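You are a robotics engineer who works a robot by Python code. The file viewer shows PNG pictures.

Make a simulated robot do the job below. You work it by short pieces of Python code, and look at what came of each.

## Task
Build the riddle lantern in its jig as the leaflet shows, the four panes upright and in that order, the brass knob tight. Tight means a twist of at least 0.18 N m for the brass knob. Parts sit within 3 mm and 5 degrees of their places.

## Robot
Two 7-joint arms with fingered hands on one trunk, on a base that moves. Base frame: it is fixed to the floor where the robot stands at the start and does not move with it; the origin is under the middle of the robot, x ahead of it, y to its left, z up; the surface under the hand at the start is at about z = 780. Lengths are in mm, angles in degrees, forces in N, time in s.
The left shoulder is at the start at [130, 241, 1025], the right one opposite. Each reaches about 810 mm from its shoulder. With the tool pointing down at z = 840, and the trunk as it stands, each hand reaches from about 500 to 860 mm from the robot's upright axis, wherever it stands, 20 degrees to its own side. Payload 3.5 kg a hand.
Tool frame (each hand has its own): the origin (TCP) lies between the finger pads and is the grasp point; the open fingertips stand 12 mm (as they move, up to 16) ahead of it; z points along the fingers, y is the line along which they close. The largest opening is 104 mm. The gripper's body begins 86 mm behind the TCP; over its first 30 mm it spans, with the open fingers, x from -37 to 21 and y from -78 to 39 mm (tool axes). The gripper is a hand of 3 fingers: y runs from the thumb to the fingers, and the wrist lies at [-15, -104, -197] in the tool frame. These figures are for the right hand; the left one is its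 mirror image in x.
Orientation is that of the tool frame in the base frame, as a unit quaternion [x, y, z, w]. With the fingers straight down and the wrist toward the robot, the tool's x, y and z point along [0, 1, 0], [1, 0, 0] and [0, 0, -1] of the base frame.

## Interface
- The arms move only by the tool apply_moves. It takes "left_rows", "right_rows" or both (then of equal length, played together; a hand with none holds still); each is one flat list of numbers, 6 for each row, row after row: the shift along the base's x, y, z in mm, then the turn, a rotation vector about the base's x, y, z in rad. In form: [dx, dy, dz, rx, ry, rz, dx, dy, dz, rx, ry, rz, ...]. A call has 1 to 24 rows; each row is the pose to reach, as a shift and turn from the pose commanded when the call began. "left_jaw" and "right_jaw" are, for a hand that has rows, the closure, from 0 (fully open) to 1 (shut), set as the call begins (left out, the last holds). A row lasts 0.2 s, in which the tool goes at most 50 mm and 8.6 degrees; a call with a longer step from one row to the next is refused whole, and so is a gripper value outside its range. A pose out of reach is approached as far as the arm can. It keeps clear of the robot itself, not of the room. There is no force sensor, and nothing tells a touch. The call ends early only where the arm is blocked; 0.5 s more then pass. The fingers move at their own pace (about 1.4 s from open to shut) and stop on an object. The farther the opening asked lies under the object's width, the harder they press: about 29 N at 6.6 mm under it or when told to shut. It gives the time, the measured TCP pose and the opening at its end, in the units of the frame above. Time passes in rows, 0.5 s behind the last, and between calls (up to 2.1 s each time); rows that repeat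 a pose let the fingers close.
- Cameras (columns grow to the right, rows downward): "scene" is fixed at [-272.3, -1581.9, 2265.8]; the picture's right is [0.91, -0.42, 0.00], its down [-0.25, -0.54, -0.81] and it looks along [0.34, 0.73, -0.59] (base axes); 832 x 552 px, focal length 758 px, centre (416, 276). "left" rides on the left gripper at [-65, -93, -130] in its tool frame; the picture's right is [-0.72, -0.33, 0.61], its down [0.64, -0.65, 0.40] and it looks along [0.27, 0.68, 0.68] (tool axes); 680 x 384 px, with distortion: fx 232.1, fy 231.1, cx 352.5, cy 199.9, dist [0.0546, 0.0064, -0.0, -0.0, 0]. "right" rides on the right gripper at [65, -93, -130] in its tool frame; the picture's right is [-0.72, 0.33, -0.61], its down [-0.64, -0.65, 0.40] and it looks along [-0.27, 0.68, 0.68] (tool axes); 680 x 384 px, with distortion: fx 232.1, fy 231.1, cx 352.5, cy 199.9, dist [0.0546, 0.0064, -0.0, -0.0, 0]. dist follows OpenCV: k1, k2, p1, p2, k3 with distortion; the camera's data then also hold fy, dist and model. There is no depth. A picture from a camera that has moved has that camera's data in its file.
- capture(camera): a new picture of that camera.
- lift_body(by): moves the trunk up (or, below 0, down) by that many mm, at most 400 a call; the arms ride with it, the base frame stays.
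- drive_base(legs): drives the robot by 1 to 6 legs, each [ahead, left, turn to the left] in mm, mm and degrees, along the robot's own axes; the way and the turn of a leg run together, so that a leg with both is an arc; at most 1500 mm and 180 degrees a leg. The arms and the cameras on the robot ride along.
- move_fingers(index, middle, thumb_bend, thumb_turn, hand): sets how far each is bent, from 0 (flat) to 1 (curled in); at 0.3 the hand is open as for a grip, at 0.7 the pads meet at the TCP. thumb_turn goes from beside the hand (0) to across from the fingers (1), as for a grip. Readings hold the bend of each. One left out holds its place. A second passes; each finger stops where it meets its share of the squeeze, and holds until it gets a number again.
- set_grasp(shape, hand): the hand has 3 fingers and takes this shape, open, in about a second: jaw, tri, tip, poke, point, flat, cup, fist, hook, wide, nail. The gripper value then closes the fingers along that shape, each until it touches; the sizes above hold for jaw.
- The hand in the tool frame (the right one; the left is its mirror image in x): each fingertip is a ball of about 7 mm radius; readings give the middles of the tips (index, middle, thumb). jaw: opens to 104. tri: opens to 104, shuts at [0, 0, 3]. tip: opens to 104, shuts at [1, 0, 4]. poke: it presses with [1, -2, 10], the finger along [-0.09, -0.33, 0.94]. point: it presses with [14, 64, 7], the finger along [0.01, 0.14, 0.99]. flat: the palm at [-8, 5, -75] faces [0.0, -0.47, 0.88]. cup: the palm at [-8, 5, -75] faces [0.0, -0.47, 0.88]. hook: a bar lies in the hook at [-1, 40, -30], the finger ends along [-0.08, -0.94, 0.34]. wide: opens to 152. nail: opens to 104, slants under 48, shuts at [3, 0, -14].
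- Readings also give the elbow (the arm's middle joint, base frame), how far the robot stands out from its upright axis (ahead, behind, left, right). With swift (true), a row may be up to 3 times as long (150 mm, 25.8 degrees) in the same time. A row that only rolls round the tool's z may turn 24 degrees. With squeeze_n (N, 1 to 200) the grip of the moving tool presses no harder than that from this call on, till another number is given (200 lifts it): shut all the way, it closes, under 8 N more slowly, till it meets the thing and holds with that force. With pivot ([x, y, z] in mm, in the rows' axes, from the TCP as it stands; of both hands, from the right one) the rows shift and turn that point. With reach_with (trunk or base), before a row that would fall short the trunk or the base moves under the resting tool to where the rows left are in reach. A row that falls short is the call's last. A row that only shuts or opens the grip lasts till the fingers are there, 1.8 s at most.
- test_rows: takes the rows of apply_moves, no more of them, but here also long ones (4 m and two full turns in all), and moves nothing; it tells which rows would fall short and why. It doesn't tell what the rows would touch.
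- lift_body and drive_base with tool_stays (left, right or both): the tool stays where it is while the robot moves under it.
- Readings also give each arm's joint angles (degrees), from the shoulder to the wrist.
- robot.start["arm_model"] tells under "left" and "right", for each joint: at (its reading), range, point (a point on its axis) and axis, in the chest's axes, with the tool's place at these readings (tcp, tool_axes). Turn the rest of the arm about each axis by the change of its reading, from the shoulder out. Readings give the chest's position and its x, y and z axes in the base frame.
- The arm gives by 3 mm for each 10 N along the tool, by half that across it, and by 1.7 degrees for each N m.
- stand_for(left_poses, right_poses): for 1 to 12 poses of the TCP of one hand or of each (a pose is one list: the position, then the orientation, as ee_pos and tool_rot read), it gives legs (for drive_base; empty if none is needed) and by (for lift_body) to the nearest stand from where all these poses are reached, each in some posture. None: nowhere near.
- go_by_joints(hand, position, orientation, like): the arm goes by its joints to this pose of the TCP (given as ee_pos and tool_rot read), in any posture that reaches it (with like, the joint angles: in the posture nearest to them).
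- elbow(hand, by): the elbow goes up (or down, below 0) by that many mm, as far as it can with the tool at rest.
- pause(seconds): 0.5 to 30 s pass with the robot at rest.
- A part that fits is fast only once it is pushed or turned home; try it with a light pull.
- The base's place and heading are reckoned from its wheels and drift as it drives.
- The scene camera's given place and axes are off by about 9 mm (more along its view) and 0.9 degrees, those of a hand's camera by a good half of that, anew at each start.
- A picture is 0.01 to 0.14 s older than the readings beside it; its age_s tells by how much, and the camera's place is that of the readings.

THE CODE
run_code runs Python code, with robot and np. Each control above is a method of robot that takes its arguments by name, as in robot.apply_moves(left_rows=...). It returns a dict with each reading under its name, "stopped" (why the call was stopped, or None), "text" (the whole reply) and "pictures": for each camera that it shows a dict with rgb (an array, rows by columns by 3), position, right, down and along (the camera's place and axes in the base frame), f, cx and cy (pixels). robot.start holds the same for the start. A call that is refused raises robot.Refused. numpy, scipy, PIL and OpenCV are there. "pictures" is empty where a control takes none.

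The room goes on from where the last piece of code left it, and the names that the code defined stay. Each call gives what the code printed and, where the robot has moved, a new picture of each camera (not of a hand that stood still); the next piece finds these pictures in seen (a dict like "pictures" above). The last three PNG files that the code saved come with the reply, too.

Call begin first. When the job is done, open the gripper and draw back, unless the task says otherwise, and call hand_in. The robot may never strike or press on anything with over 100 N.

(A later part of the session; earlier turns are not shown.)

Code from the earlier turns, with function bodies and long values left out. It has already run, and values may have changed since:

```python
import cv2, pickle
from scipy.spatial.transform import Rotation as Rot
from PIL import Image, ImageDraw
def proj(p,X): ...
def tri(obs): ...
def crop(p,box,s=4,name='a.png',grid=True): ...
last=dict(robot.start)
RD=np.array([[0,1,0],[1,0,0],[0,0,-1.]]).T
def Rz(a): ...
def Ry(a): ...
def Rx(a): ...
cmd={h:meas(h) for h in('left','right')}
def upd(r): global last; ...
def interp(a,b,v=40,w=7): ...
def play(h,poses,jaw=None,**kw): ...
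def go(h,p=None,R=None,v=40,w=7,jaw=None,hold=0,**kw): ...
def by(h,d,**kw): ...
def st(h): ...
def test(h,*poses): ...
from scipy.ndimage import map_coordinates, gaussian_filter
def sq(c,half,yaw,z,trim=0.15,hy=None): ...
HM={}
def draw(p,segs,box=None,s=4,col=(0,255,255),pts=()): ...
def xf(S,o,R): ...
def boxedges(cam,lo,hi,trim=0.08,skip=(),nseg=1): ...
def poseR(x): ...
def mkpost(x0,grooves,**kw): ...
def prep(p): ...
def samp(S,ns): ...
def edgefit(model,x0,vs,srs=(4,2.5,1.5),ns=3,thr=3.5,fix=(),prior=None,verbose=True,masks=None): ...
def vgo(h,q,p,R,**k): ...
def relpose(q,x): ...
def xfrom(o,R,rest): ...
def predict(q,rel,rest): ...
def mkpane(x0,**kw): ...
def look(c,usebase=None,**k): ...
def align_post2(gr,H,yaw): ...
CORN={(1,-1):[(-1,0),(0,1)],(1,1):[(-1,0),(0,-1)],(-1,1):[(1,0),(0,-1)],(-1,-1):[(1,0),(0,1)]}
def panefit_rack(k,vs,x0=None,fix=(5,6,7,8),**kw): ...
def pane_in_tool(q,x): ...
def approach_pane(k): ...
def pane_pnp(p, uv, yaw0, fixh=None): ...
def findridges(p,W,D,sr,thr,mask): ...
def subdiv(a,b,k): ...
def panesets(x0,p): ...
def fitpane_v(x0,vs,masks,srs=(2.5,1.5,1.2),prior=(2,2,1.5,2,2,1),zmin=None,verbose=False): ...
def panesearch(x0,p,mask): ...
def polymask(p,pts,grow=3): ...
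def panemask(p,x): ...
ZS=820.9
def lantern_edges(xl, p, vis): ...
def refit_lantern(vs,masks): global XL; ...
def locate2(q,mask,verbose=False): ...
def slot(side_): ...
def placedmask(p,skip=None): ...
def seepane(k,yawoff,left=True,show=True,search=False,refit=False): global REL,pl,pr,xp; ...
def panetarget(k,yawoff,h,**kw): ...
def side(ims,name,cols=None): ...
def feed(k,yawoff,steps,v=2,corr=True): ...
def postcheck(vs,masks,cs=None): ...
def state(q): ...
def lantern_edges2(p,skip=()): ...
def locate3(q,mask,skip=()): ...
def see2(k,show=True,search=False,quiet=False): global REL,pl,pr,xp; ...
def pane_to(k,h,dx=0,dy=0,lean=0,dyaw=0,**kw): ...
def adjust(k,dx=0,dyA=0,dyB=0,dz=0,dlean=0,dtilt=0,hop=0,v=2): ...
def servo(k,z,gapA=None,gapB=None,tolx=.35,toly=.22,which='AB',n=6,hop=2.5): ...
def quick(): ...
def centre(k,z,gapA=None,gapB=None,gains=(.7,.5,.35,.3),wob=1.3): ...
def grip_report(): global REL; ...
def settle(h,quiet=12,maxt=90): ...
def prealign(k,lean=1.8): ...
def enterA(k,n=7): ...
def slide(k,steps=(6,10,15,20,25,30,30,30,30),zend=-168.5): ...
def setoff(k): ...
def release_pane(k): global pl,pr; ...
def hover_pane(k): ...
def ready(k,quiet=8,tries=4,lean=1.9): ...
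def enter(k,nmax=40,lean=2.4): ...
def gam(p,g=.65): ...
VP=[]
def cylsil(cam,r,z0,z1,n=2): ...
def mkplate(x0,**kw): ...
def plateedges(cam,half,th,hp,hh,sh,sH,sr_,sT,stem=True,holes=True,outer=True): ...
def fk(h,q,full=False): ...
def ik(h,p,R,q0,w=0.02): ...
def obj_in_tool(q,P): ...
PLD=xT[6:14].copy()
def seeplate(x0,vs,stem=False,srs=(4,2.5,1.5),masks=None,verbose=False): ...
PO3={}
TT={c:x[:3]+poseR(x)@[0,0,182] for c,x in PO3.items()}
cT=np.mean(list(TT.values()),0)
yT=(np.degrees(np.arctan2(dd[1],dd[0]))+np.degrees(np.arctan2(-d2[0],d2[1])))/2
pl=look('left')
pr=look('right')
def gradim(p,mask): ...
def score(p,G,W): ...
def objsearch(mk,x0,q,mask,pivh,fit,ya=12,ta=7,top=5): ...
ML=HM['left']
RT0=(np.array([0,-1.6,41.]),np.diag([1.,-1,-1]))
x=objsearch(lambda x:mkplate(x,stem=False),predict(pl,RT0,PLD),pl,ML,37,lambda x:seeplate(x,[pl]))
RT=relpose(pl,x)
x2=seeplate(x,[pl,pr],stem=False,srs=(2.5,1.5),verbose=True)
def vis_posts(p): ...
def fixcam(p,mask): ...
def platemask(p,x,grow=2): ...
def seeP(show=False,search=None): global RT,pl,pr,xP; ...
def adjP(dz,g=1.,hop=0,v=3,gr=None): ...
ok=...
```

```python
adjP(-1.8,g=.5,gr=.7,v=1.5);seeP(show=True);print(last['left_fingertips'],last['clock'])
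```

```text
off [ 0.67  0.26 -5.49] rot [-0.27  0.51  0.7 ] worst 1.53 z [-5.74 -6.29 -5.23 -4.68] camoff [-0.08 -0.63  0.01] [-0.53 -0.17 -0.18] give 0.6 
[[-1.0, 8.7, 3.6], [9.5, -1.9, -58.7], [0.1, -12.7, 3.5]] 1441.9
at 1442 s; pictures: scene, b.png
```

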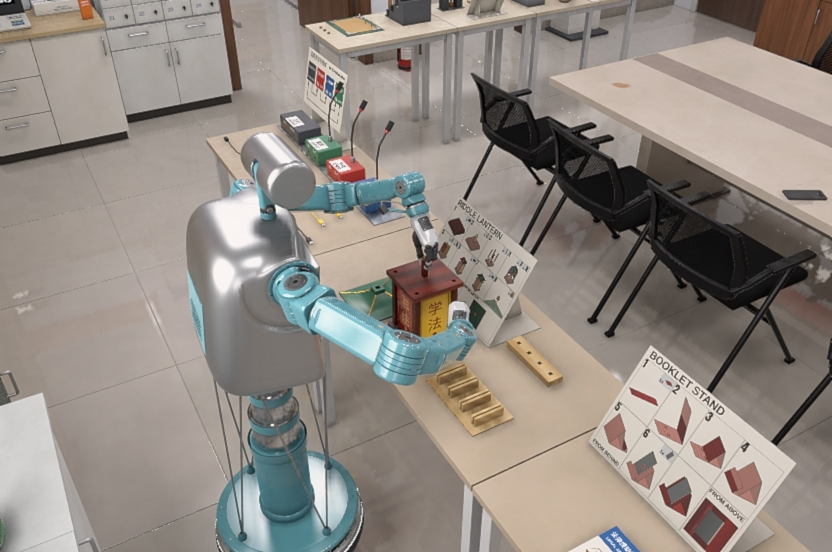

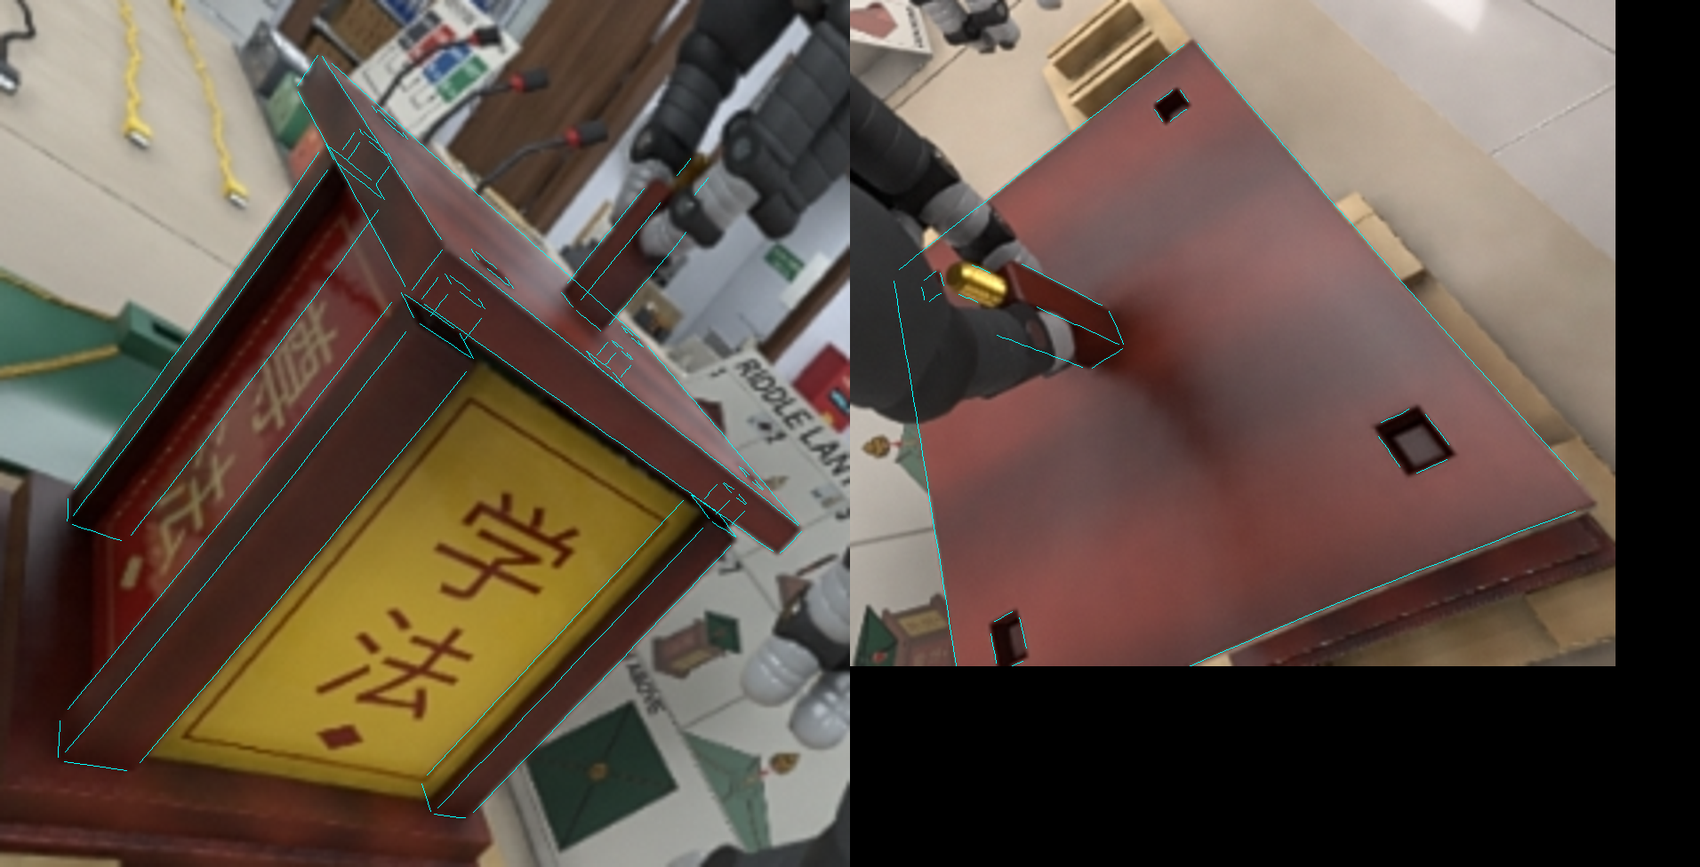

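```python
for dz in (-3,-3,-2,-1.5):
    z0=seeP.e[2];adjP(dz,g=.5,v=2);seeP()
    if pl['T'][0][2]-cmd['left'][0][2]>2.2: break
seeP(show=True);print(last['left_fingertips'],last['clock'])
```

```text
off [-0.15 -0.11 -7.71] rot [0.02 0.01 0.8 ] worst 1.14 z [-7.75 -7.69 -7.67 -7.72] camoff [-0.32 -0.54 -0.06] [-0.31 -0.15  0.05] give 1.7 
off [  0.41   0.17 -11.35] rot [0.11 0.3  0.76] worst 1.33 z [-11.78 -11.54 -10.92 -11.16] camoff [-0.34 -0.54 -0.01] [-0.8  -0.37 -0.14] give 0.8 
off [ -0.82  -0.41 -11.92] rot [0.04 0.17 0.83] worst 1.83 z [-12.15 -12.06 -11.69 -11.79] camoff [-0.45 -0.57  0.04] [-0.56  0.    0.35] give 2.0 
off [  0.26   0.74 -11.87] rot [-0.05  0.08  0.37] worst 1.12 z [-11.91 -12.01 -11.83 -11.73] camoff [-0.21 -0.21 -0.32] [-1.1   0.25  0.15] give 3.0 
off [  0.22   0.73 -11.96] rot [-0.05  0.09  0.38] worst 1.12 z [-12.01 -12.11 -11.91 -11.81] camoff [-0.23 -0.25 -0.23] [-1.05  0.25  0.22] give 3.0 
[[-1.0, 8.7, 3.6], [9.5, -1.9, -58.7], [0.1, -12.7, 3.5]] 1444.9
at 1445 s; pictures: scene, left, b.png
```

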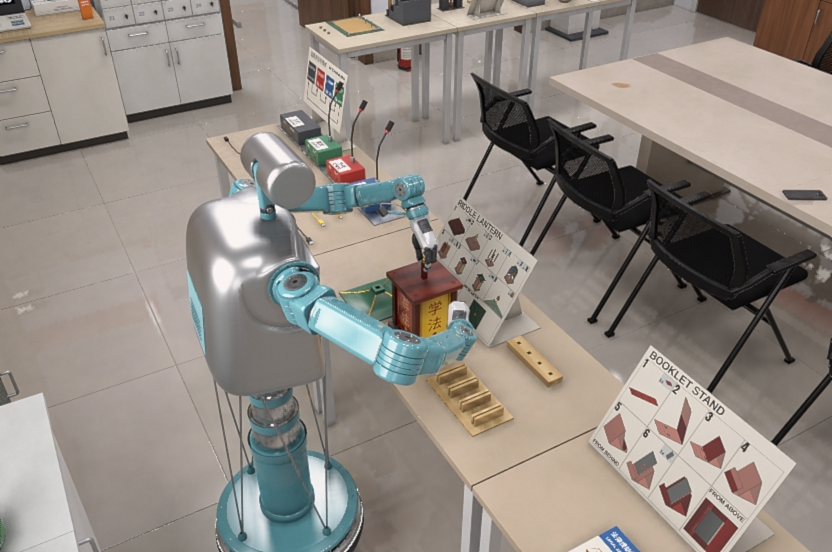

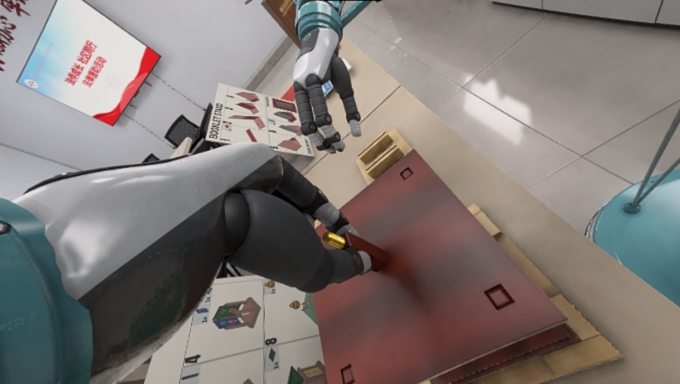

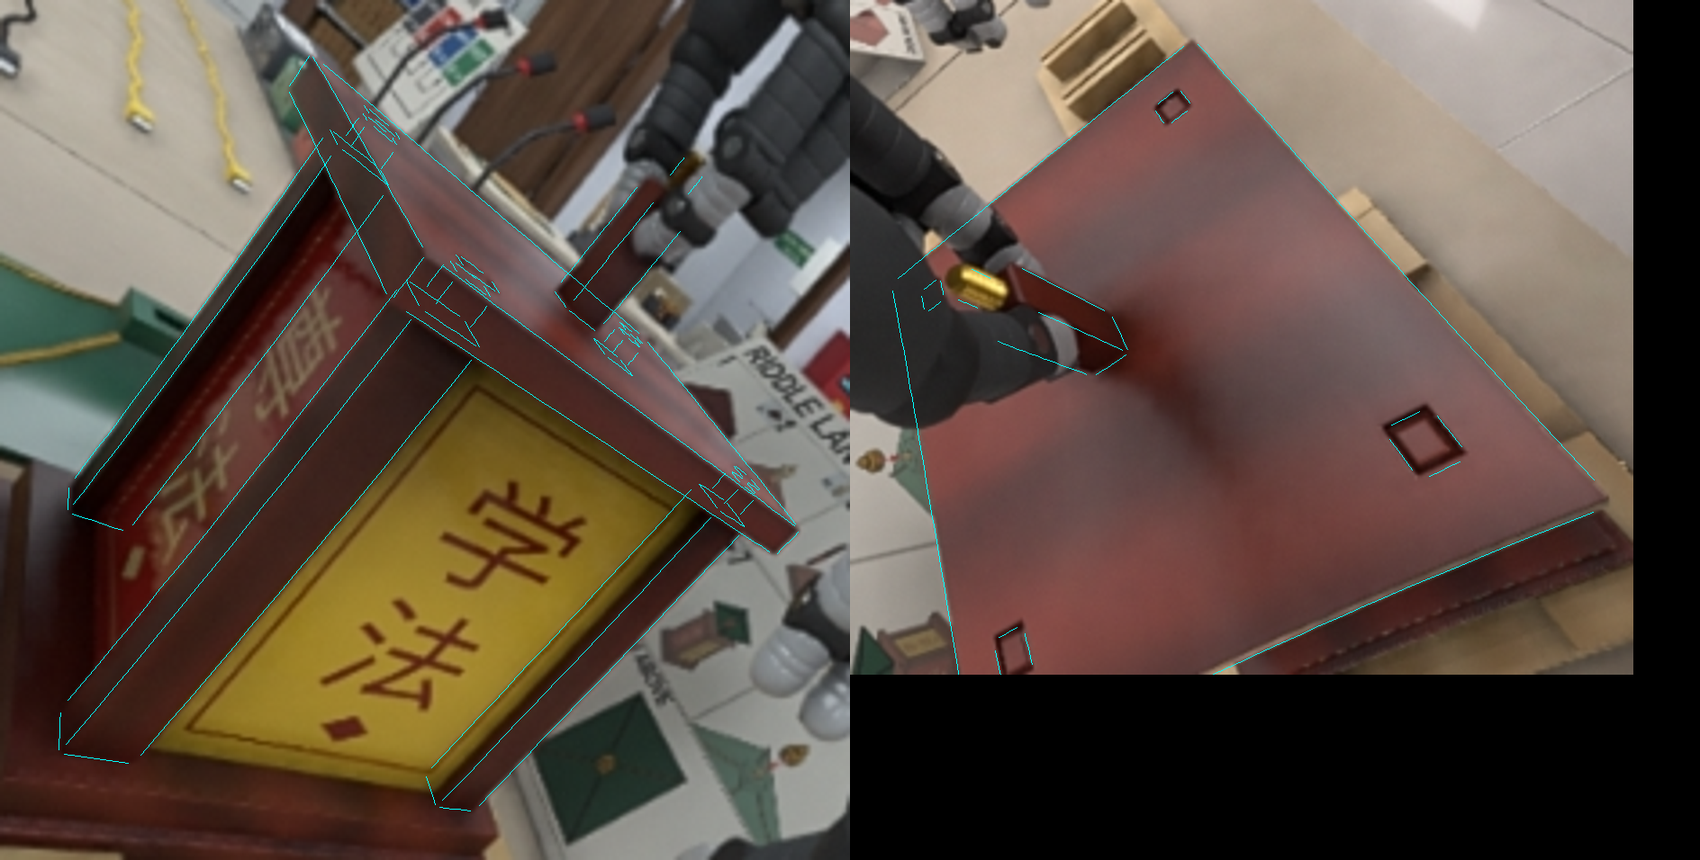

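```python
by('left',(0,0,1.8),v=2);go('left',jaw=0.6,hold=4);print(last['left_fingertips'])
by('left',(0,0,12),v=5);by('left',(0,0,50),v=15,hold=1);st('left')
pl=look('left');pr=look('right')
xP=edgefit(mkplate(xP,holes=False),xP,[pl,pr],fix=tuple(range(6,14)),srs=(3,2,1.2),thr=2.5);print(xP[:3]-cT,xP[3]-yT)
side([draw(p,mkplate(xP)(xP,p),s=4) for p in (pr,pl)],'a.png')
```

```text
[[-0.3, 28.0, 4.4], [9.5, -4.3, -48.0], [-0.4, -29.0, 4.6]]
left pos [ 473.1   -8.5 1107.4] err [0.17 0.98 1.07] roterr [-0.3  -0.38  0.3 ] gap 39.2 j [79.8, 15.9, -51.8, 91.2, 82.8, -86.9, -14.6] t 1450.0
left loc n 18 E [-0.25 -0.19 -0.03] [ 0.05  0.   -0.13] tool [ 473.5    -9.45 1107.3 ] cmd [ 472.93   -9.48 1106.33]
right loc n 19 E [-0.01 -1.32 -0.03] [ 0.08  0.02 -0.14] tool [ 469.33 -216.05  985.41] cmd [ 470. -215.  985.]
fit [ 472.76   -7.59 1004.79    4.45    0.04    0.15   80.2    14.13   60.22    5.5     7.07   50.      4.     16.  ] n [72, 121] med 0.13 sd [0.05 0.06 0.06 0.07 0.05 0.04]
[0.03 0.29 1.89] 0.06879192569336023
at 1450 s; pictures: scene, left, a.png
```

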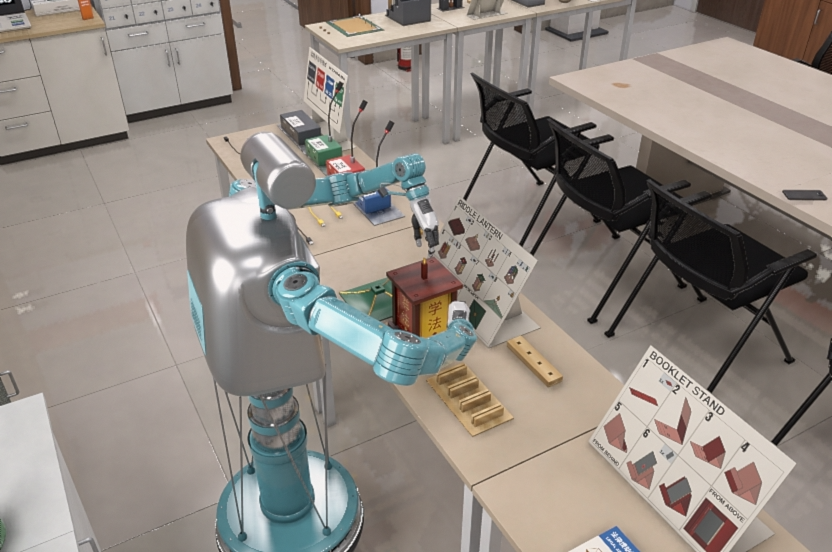

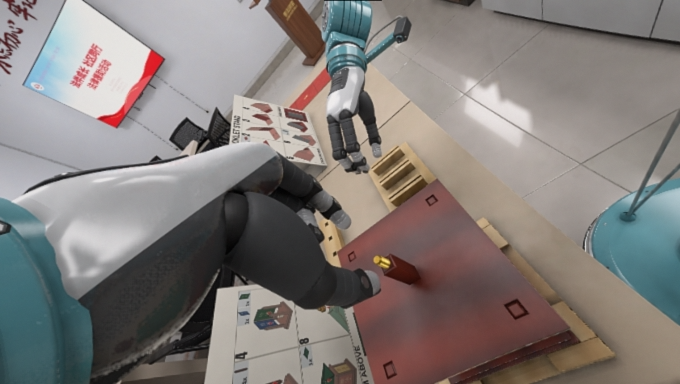

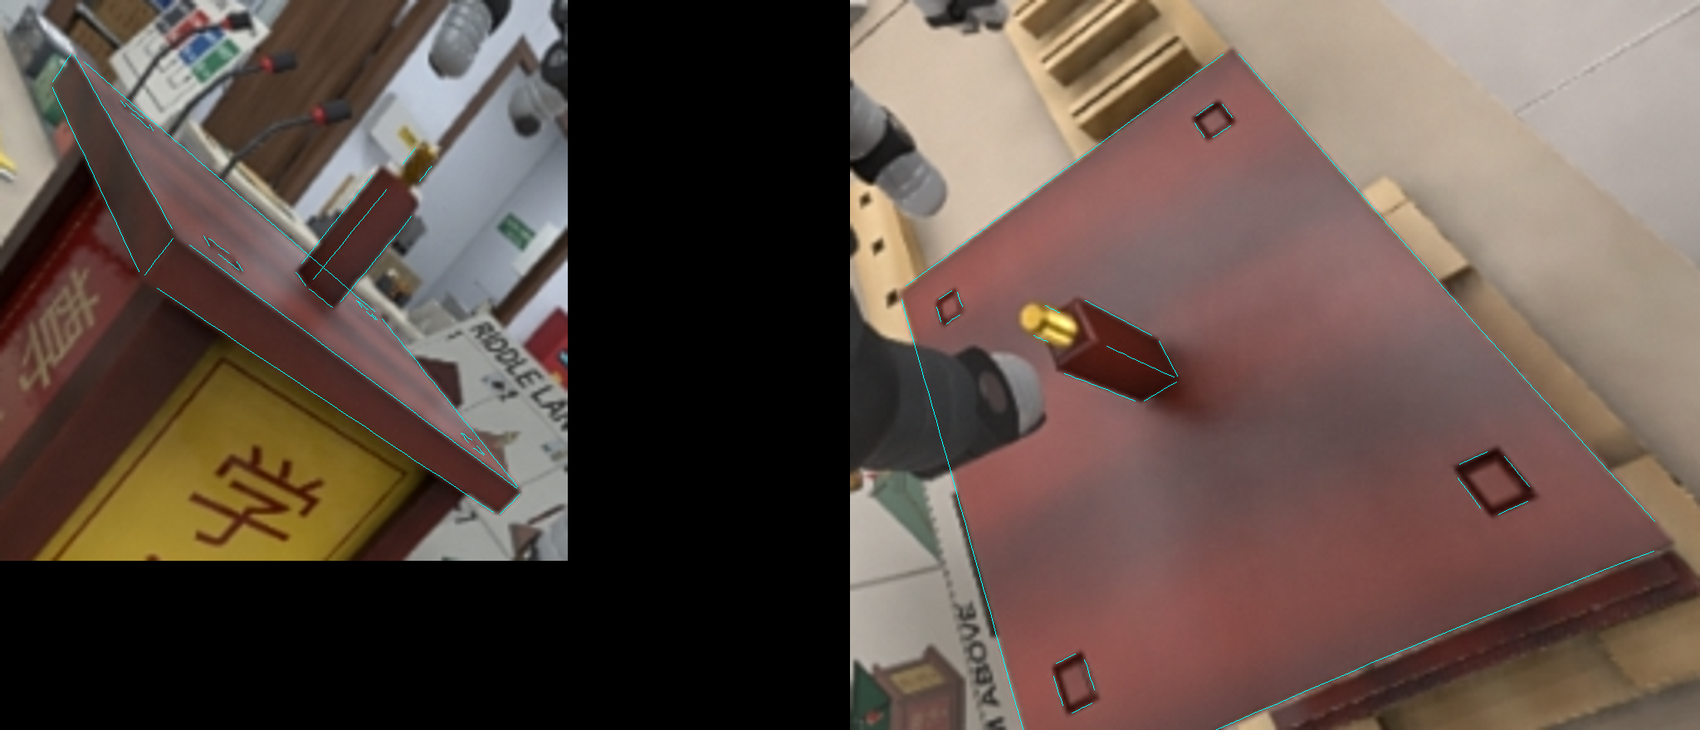

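```python
side([crop(VP[3],(550,200,680,300),6),crop(VP[4],(515,80,615,150),7),crop(VP[6],(545,0,660,85),7),crop(VP[2],(505,100,585,165),8)],'a.png',cols=2)
side([Image.fromarray(VP[i]['rgb']) for i in (3,4)],'b.png')
```

```text
at 1450 s; pictures: a.png, b.png
```

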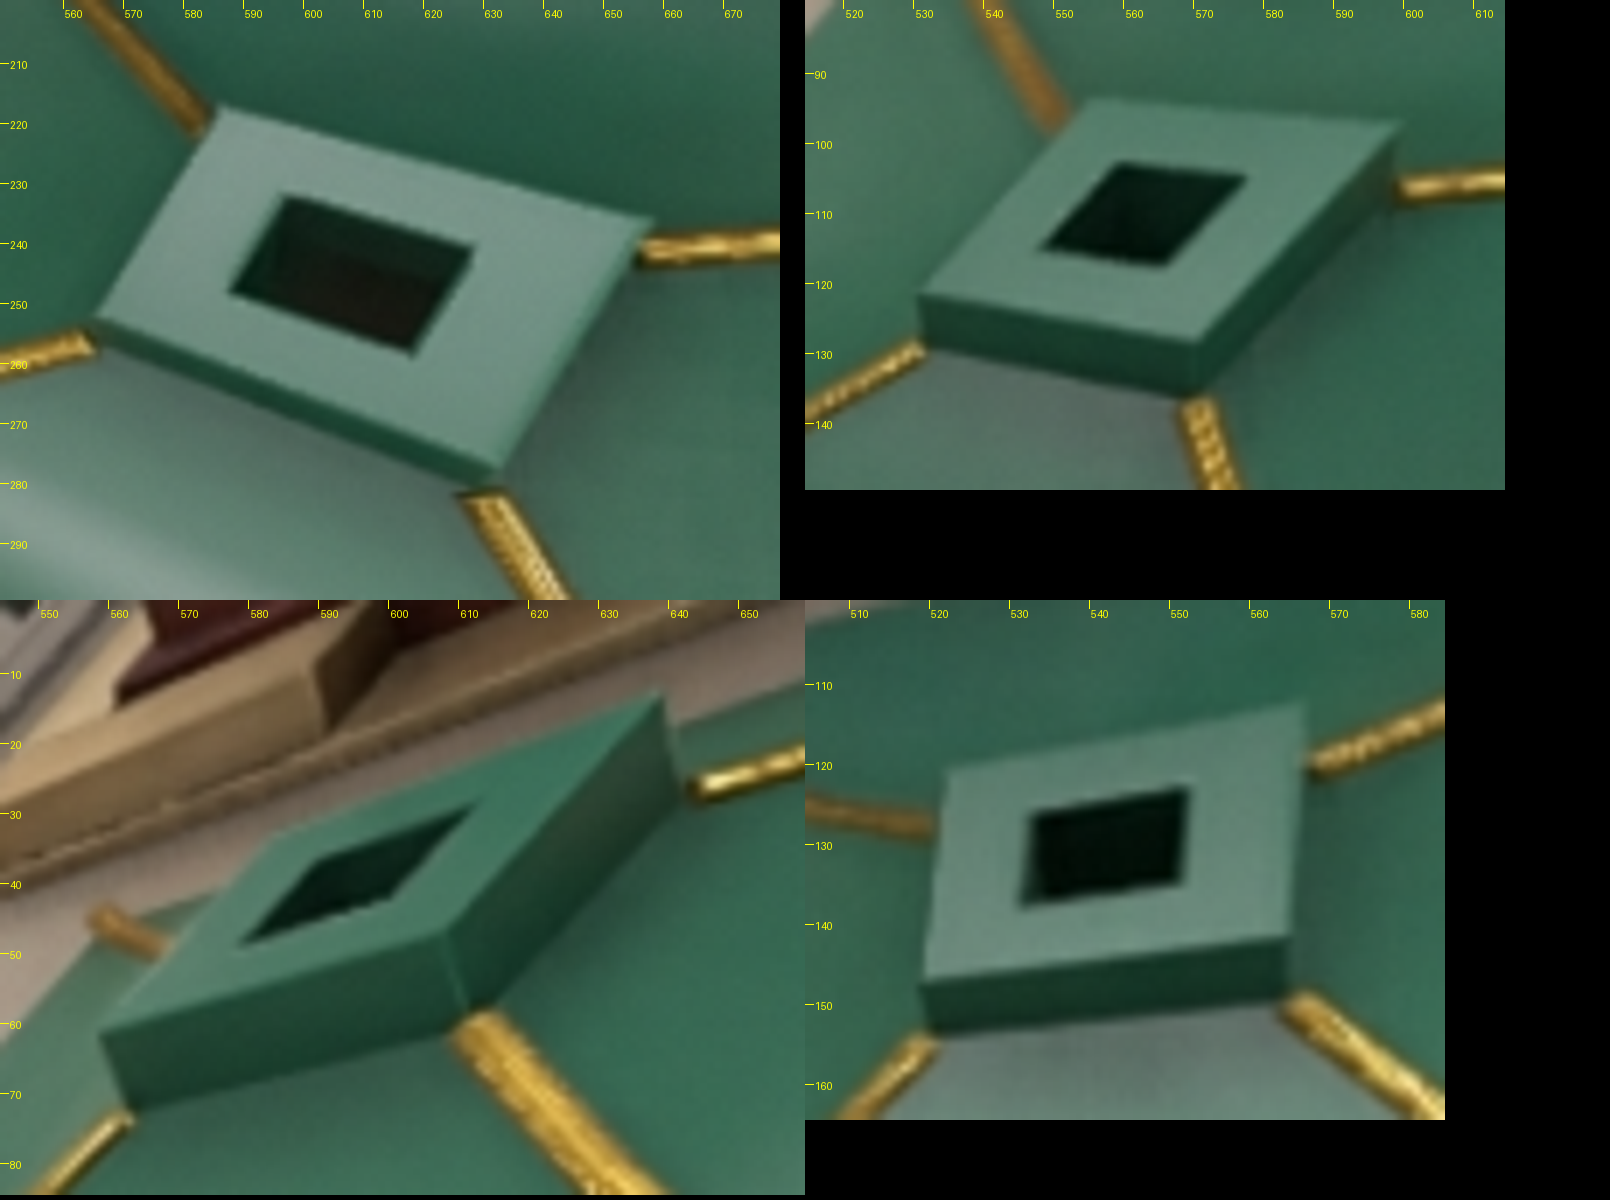

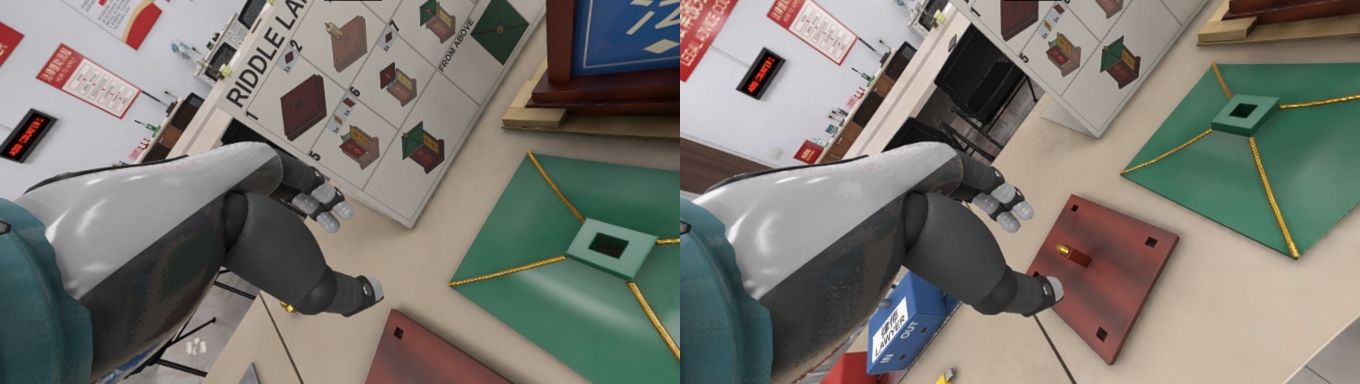

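```python
a,b,c6,c2=VP[3],VP[4],VP[6],VP[2]
C=[tri([(a,586,216.5),(b,555,93.5),(c6,583,32.5),(c2,522,120.5)]),tri([(a,658.5,236),(b,600,97),(c6,639,12),(c2,567,112)]),tri([(a,632.5,277.5),(b,570.5,128),(c6,608,46),(c2,565,141.3)]),tri([(a,565,252),(b,530.5,121),(c6,558.5,61.5),(c2,519,147)])]
for c_ in C: print(c_)
print('collar foot',tri([(b,531.5,129),(c6,563,72.5),(c2,520.5,154)]))
print('eave',tri([(a,449,286),(b,441,175),(c6,467,153)]),tri([(b,617,260),(VP[5],613,100)]))
Cc=np.array([c_[0] for c_ in C]);cen=Cc.mean(0);dd=Cc[0]+Cc[3]-Cc[1]-Cc[2];yw=np.degrees(np.arctan2(dd[1],dd[0]));print(cen,yw,np.linalg.norm(dd)/2)
```

```text
(array([438.17, 205.64, 834.63]), array([0.28, 0.39, 0.18, 0.24]))
(array([404.46, 202.89, 834.22]), array([0.11, 0.15, 0.18, 0.17]))
(array([401.89, 236.46, 834.13]), array([0.11, 0.07, 0.11, 0.23]))
(array([435.57, 238.94, 833.74]), array([0.12, 0.26, 0.32, 0.36]))
collar foot (array([435.47, 239.31, 820.63]), array([0.21, 0.11, 0.22]))
eave (array([505.16, 323.04, 785.48]), array([0.38, 0.73, 0.4 ])) (array([317.52, 308.53, 780.77]), array([0.26, 0.26]))
[420.02 220.98 834.18] 4.442581444527189 33.794410319661964
at 1450 s; pictures: none, as the robot has not moved
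```

```python
def roofedges(cam,ch,cH,hh,eh,eH,eave=True):
    cam=np.array(cam,float);c2=cam.copy()
    for i in(0,1):
        if abs(c2[i])<20+.25*abs(cam[2]): c2[i]=0
    S=[]
    for a_,b_ in boxedges(c2,(-ch,-ch,-cH),(ch,ch,0),trim=.12): S+=subdiv(a_,b_,2 if abs(a_[2]-b_[2])<1 else 1)
    if cam[2]>25: S+=sq((0,0),hh,0,0,trim=.15)
    if eave:
        for i,(u,v) in enumerate((((1,0),(0,1)),((-1,0),(0,1)),((0,1),(1,0)),((0,-1),(1,0)))):
            u=np.array(u);v=np.array(v);d=cam[:2]@u
            if d>115: z=-eH
            elif cam[2]+50>0.75*(94-d): z=-eH+3
            else: continue
            S+=subdiv(np.r_[u*eh-v*85,z],np.r_[u*eh+v*85,z],6)
    return S
def mkroof(x0,**kw):
    o0=np.array(x0[:3]);R0_=poseR(x0)
    def m(x,p): return xf(roofedges(R0_.T@(p['position']-o0),*x[6:11],**kw),np.array(x[:3]),poseR(x))
    return m
x0=np.r_[420.02,220.98,834.18,4.44,0,0,16.9,13.4,7.5,94,53.4]
vs=[VP[i] for i in (2,3,4,5,6)]
xF=edgefit(mkroof(x0),x0,vs,fix=(4,5),srs=(3,2,1.2),thr=2.5)
side([draw(p,mkroof(xF)(xF,p),s=3) for p in vs[1:]],'a.png',cols=2)
Rp=Rz(xF[3]-90)@RD
go('left',[470,60,1130],Rp,v=20)
upd(robot.set_grasp(shape='jaw',hand='left'));go('left',jaw=0.5,hold=2)
rr=test('left',(np.r_[xF[:2],1130],Rp),(np.r_[xF[:2],831],Rp),(np.r_[xF[:2],1140],Rp),(np.r_[xP[:2],1140],Rp),(np.r_[xP[:2],1050],Rp))
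if 'every row' in rr['text']:
    go('left',np.r_[xF[:2],1130],Rp,v=25);go('left',np.r_[xF[:2],900],Rp,v=20,hold=1);st('left')
    q=look('left');x=edgefit(mkroof(xF),xF,[q],fix=(2,4,5,6,7,8,9,10),srs=(4,2.5,1.5),thr=2.5)
    draw(q,mkroof(x)(x,q),s=4).save('b.png')
```

```text
fit [419.97 221.05 833.84   4.29   0.     0.    16.74  14.38   7.66  95.92  52.71] n [101, 75, 104, 94, 88] med 0.13 sd [0.03 0.05 0.07 0.04 0.03 0.12 0.04 0.04 0.07]
every row is in reach
left fingertips at the last pose, as now bent (base frame): [[469.0, -41.0, 1046.0], [486.0, -39.0, 1046.0], [470.0, 27.0, 1047.0]]
left pos [418.9 220.4 897.2] err [-1.07 -0.65 -2.8 ] roterr [-0.23 -0.01 -0.05] gap 51.7 j [40.1, 52.8, -40.9, 104.6, 89.4, -72.8, -52.6] t 1458.7
left loc n 12 E [-0.7   0.14  0.21] [ 0.04  0.02 -0.02] tool [419.31 219.56 897.96] cmd [419.97 221.05 900.  ]
fit [420.46 220.89 833.84   4.47   0.     0.    16.74  14.38   7.66  95.92  52.71] n [94] med 0.14 sd [0.06 0.06 0.07]
at 1459 s; pictures: scene, left, a.png, b.png
```

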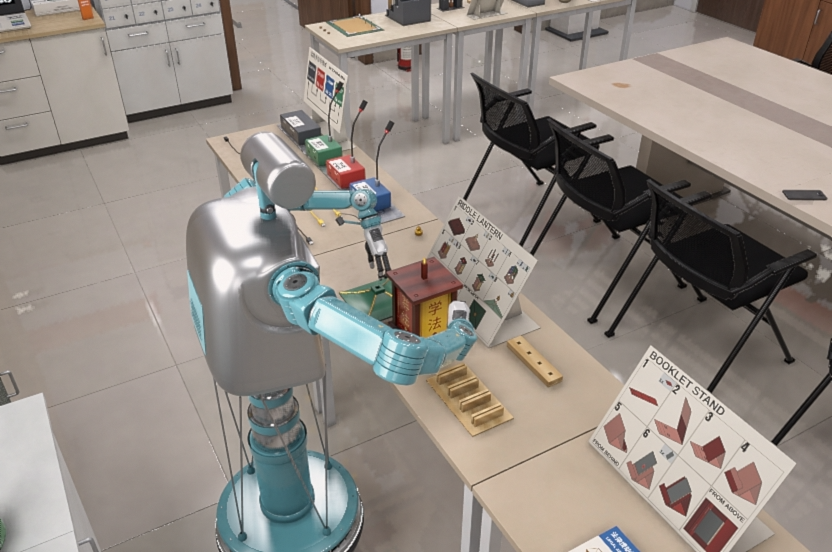

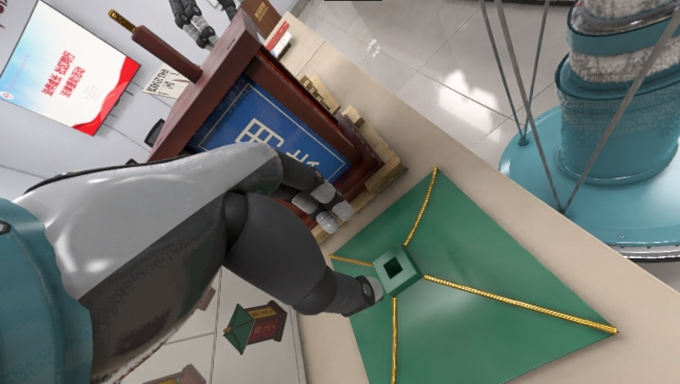

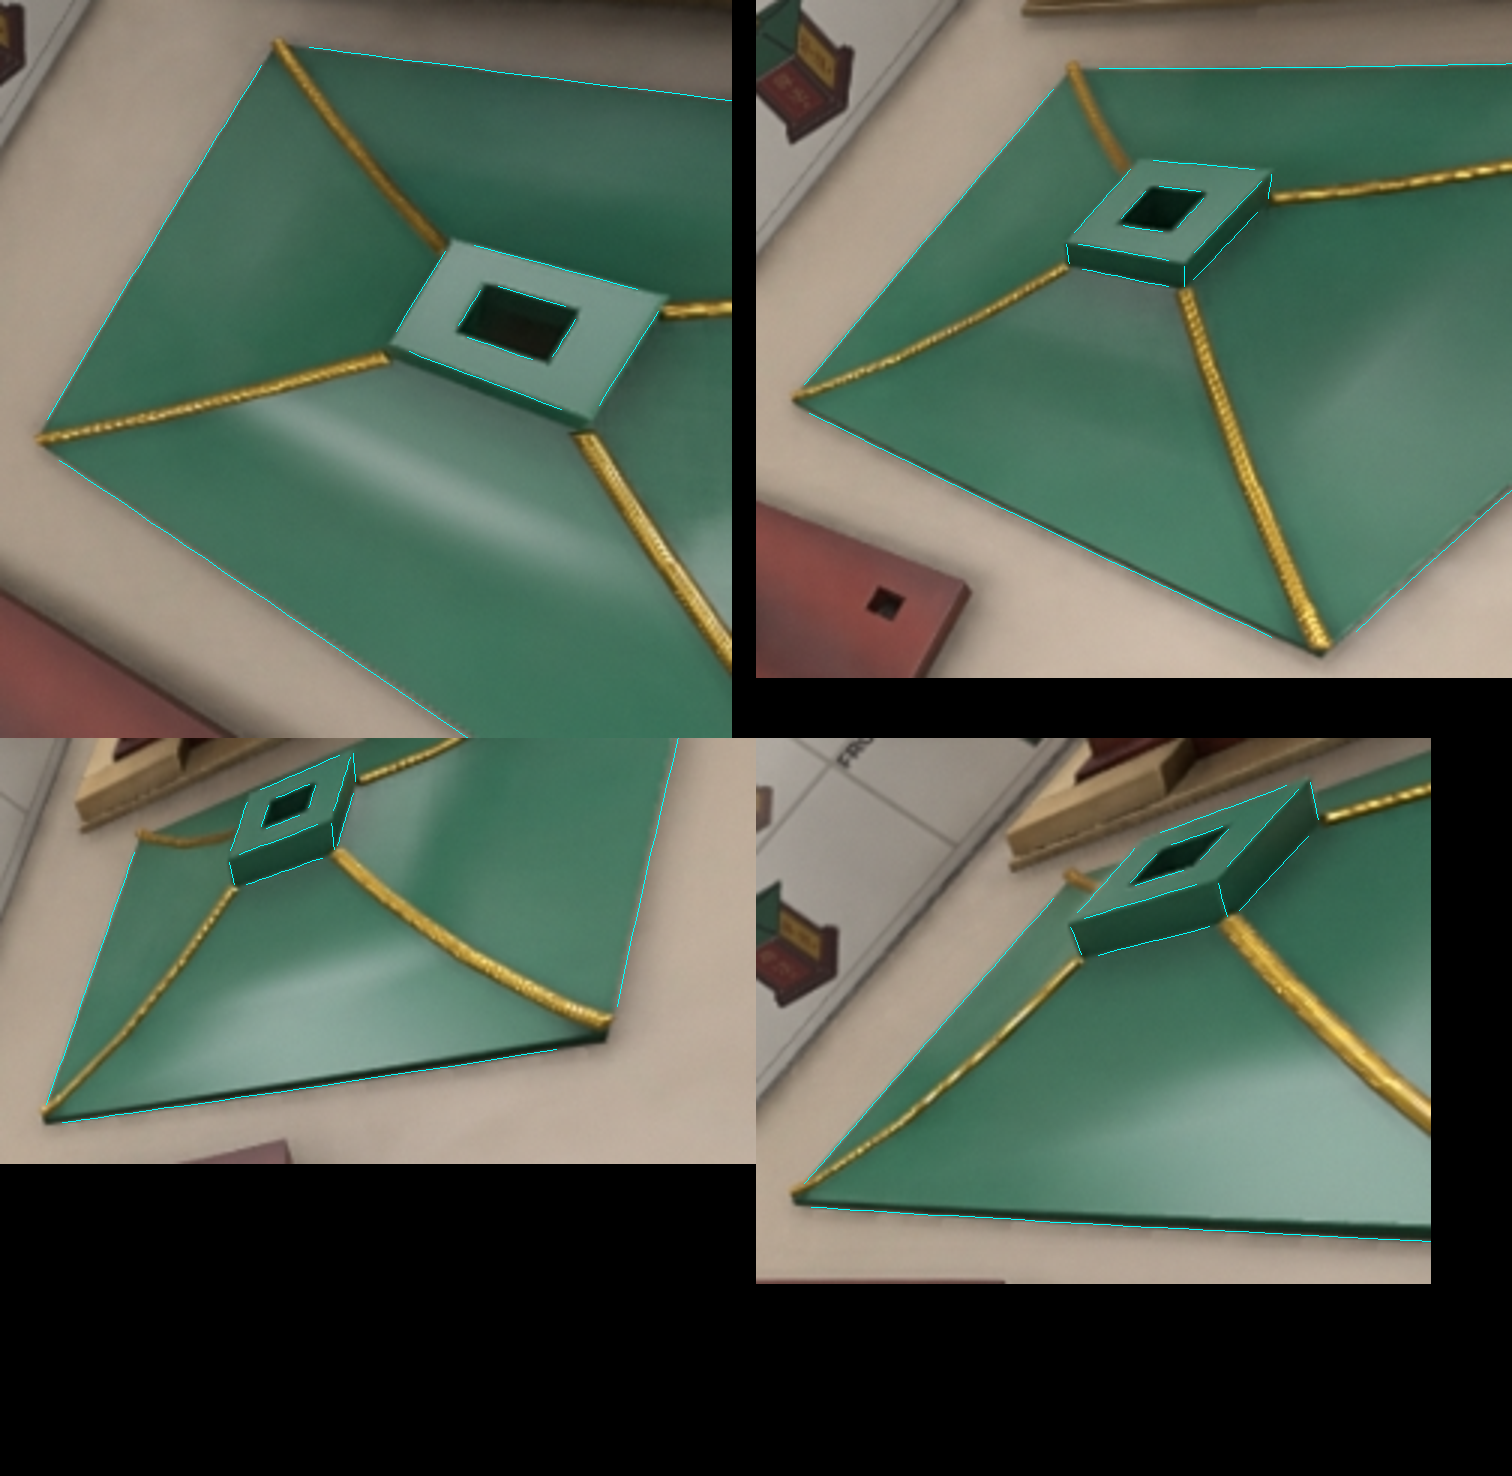

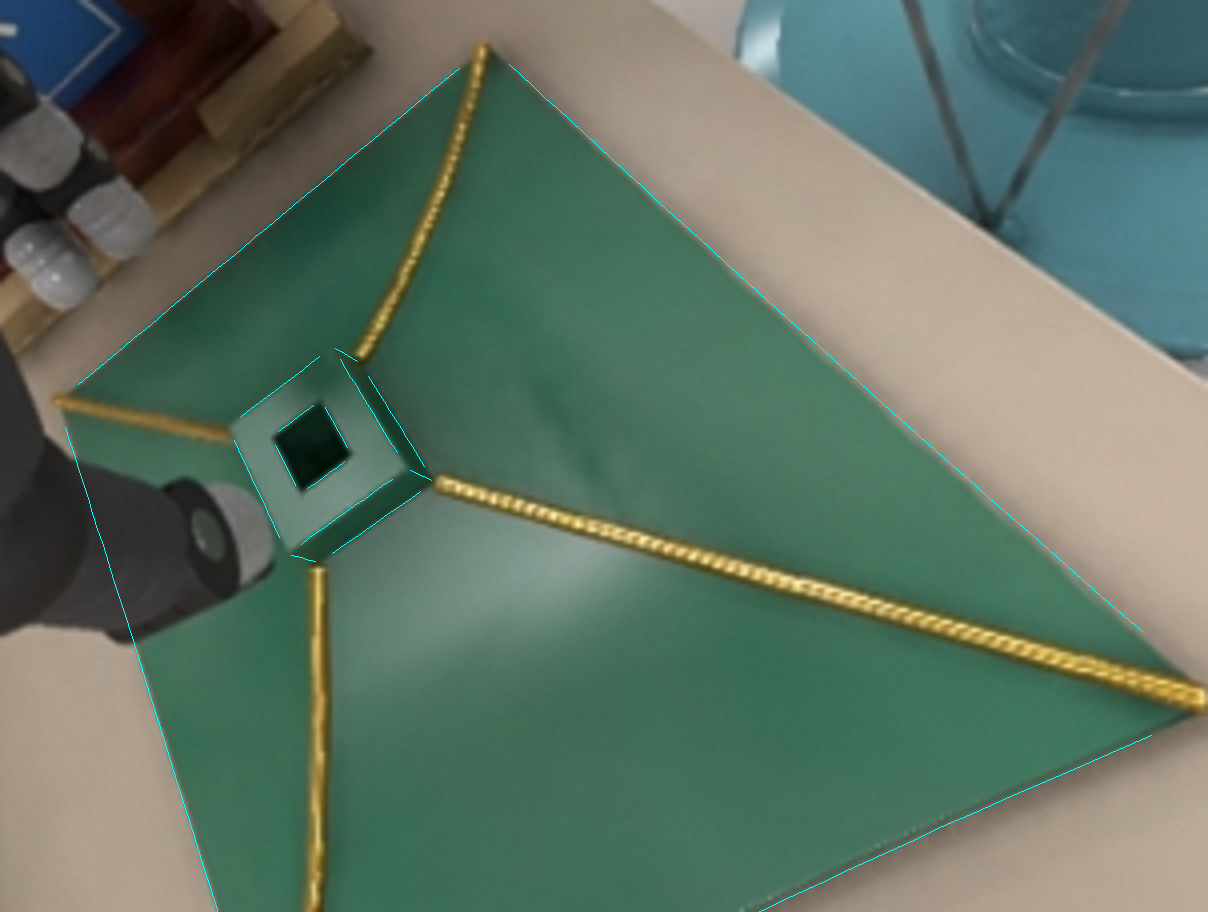

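```python
RFD=xF[6:11].copy()
for z in (862,830,830):
    tgt=np.r_[x[:2],z]-Rp@np.array([1.3,-0.8,0])
    d=tgt-q['T'][0]
    if z==830 and np.linalg.norm(d)<1.1: break
    vgo('left',q,tgt,Rp,v=8,hold=1)
    q=look('left',verbose=False);x=edgefit(mkroof(x),x,[q],fix=(2,4,5,6,7,8,9,10),srs=(2.5,1.5),thr=2.5,verbose=False)
    print(x[:4],'collar mid in tool',obj_in_tool(q,np.r_[x[:2],826.5]),last['left_fingertips'])
draw(q,mkroof(x)(x,q),box=(280,150,480,340),s=5,pts=[q['T'][0]+q['T'][1]@np.array(f) for f in last['left_fingertips']]).save('b.png')
def seeroof(x0,vs,srs=(4,2.5,1.5),masks=None,verbose=False):
    return edgefit(mkroof(x0),x0,vs,fix=tuple(range(6,11)),srs=srs,thr=2.5,verbose=verbose,masks=masks,prior=[3,3,3,3,3,3]+[1]*5)
e=obj_in_tool(q,np.r_[x[:2],826.5])
if abs(e[0]-1.3)<2 and abs(e[1])<2.5 and abs(e[2]-3.5)<1.8:
    go('left',jaw=1.0,squeeze_n=20,hold=4);st('left');print(last['left_fingertips'])
    q=look('left',verbose=False);x=seeroof(x,[q],verbose=True);RT=relpose(q,x);print(RT)
    by('left',(0,0,6),v=3);by('left',(0,0,10),v=5,hold=1);st('left');print(last['left_fingertips'])
    q=look('left',verbose=False);x=seeroof(predict(q,RT,RFD),[q],verbose=True);RT=relpose(q,x);print(RT)
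    draw(q,mkroof(x)(x,q),s=3).save('a.png')
```

```text
[420.23 220.77 833.84   4.41] collar mid in tool [ 0.35  1.13 38.95] [[-5.5, 33.2, 3.9], [11.1, 33.1, 3.9], [0.5, -33.7, 2.6]]
[421.36 220.49 833.84   4.5 ] collar mid in tool [ 2.18 -1.5   0.8 ] [[-5.5, 33.2, 3.9], [11.1, 33.1, 3.9], [0.5, -33.7, 2.6]]
[421.37 220.74 833.84   4.4 ] collar mid in tool [ 0.79 -1.25  4.21] [[-5.5, 33.2, 3.9], [11.1, 33.1, 3.9], [0.5, -33.7, 2.6]]
left pos [420.1 220.3 831.1] err [ 0.23  0.17 -0.21] roterr [-0.29 -0.45 -0.04] gap 27.6 j [35.3, 49.0, -43.2, 96.8, 86.1, -67.4, -60.3] t 1464.8
[[-6.0, 20.1, 4.1], [10.5, 20.7, 4.7], [-0.5, -22.9, 3.1]]
fit [421.21 219.84 832.89   4.52  -0.11  -0.21  16.74  14.38   7.66  95.92  52.71] n [62] med 0.08 sd [0.11 0.13 0.1  0.06 0.11 0.09]
(array([ 0.48, -0.3 , -2.49]), array([[ 1.  , -0.01, -0.  ],
       [-0.01, -1.  ,  0.  ],
       [-0.  , -0.  , -1.  ]]))
left pos [421.1 220.7 846.9] err [ 1.23  0.57 -0.41] roterr [-0.29 -0.45 -0.16] gap 27.5 j [36.4, 49.9, -42.6, 98.6, 86.7, -68.8, -58.6] t 1466.3
[[-6.0, 20.1, 4.1], [10.5, 20.7, 4.7], [-0.5, -22.9, 3.1]]
fit [422.43 220.62 848.91   4.33  -0.17   0.13  16.74  14.38   7.66  95.92  52.71] n [62] med 0.09 sd [0.11 0.14 0.11 0.07 0.14 0.08]
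(array([ 0.45, -0.39, -2.5 ]), array([[ 1., -0.,  0.],
       [-0., -1.,  0.],
       [ 0., -0., -1.]]))
at 1466 s; pictures: scene, left, b.png, a.png
```

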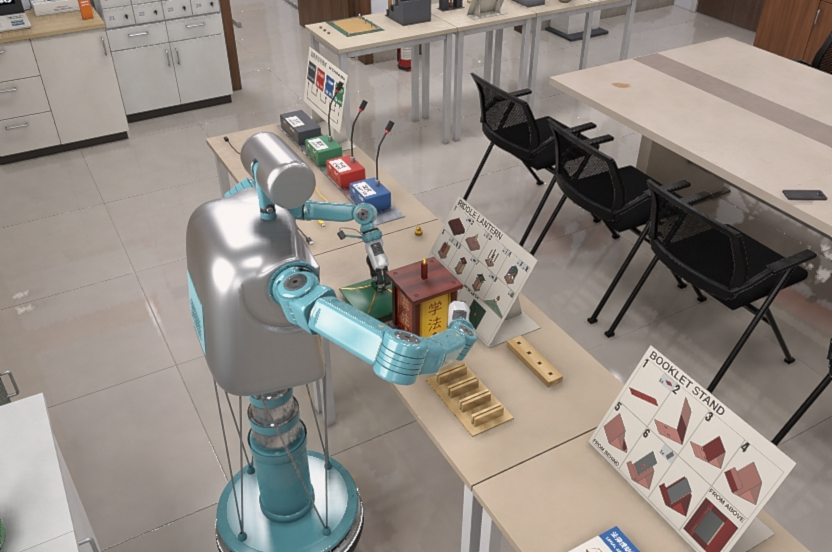

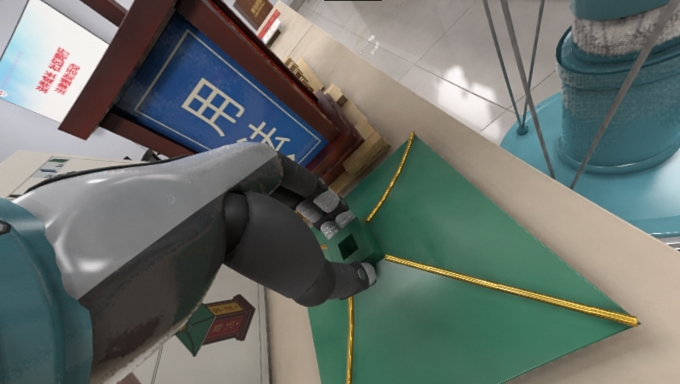

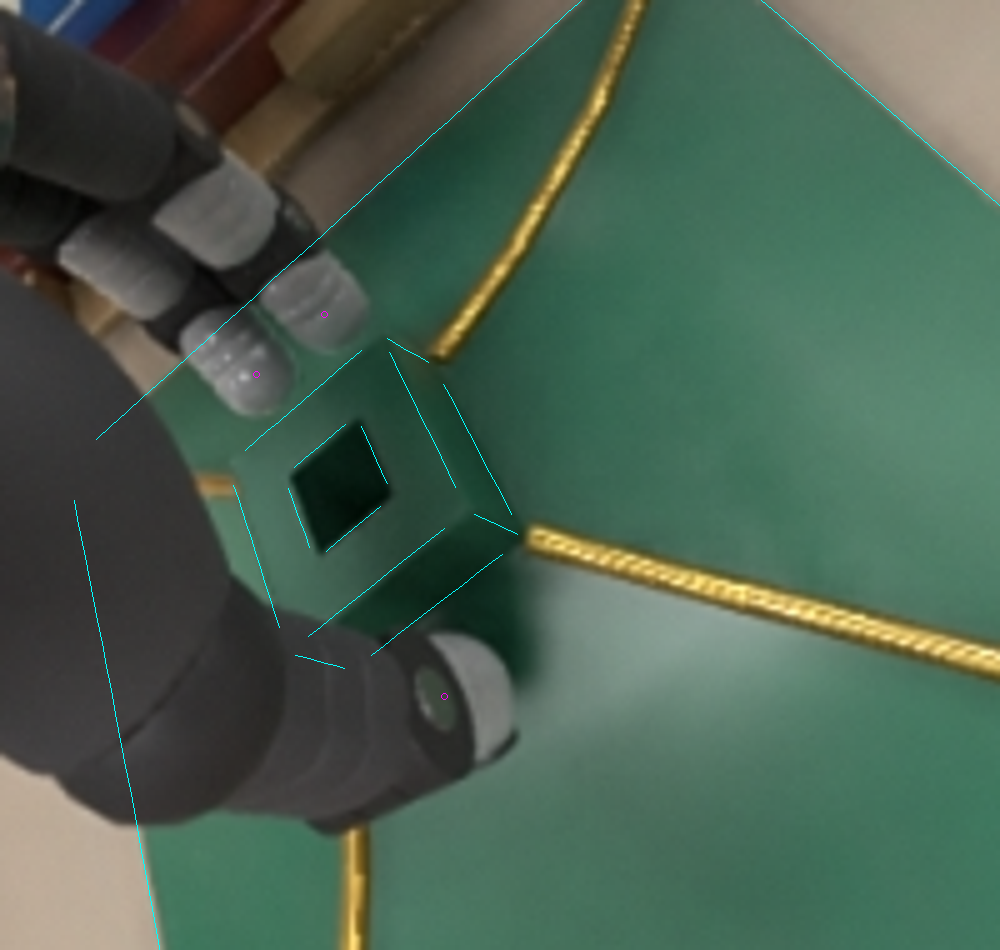

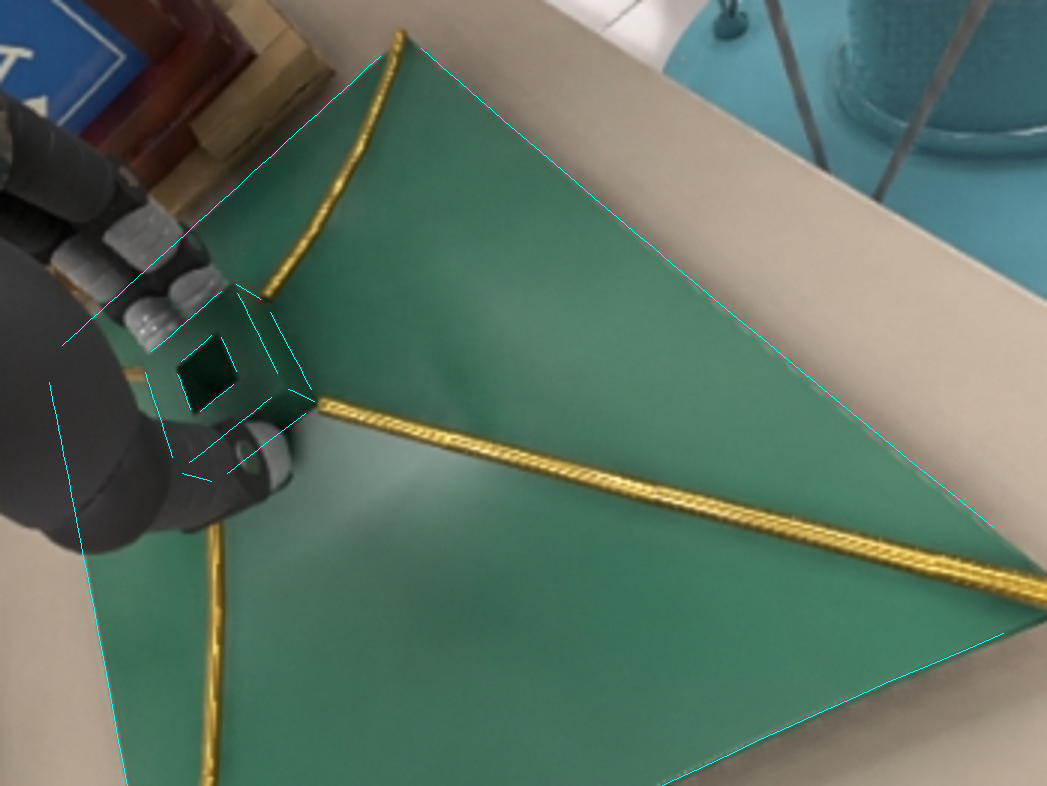

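```python
for i in range(3):
    settle('left',quiet=8,maxt=8)
    q=look('left',verbose=False);x=objsearch(mkroof,predict(q,RT,RFD),q,ML,-6,lambda x:seeroof(x,[q]),ya=5,ta=4,top=3);RT=relpose(q,x);print(RT[0],x[3:6])
```

```text
settle 8 changes at [2] [[-6.0, 20.1, 4.1], [10.8, 20.3, 4.1], [-0.5, -22.9, 3.1]] [0.6, 0.6, 0.58, 1.0]
[ 0.48 -0.47 -2.41] [ 4.76 -0.2   0.03]
settle 8 changes at [] [[-6.0, 20.1, 4.1], [10.8, 20.3, 4.1], [-0.5, -22.9, 3.1]] [0.6, 0.6, 0.58, 1.0]
[ 0.45 -0.5  -2.43] [ 4.26  0.01 -1.49]
settle 8 changes at [2, 6] [[-6.0, 20.1, 4.1], [12.0, 19.9, 3.9], [-0.5, -22.9, 3.1]] [0.6, 0.6, 0.58, 1.0]
[ 0.52 -0.52 -2.33] [ 4.24  0.01 -0.42]
at 1490 s; pictures: scene
```

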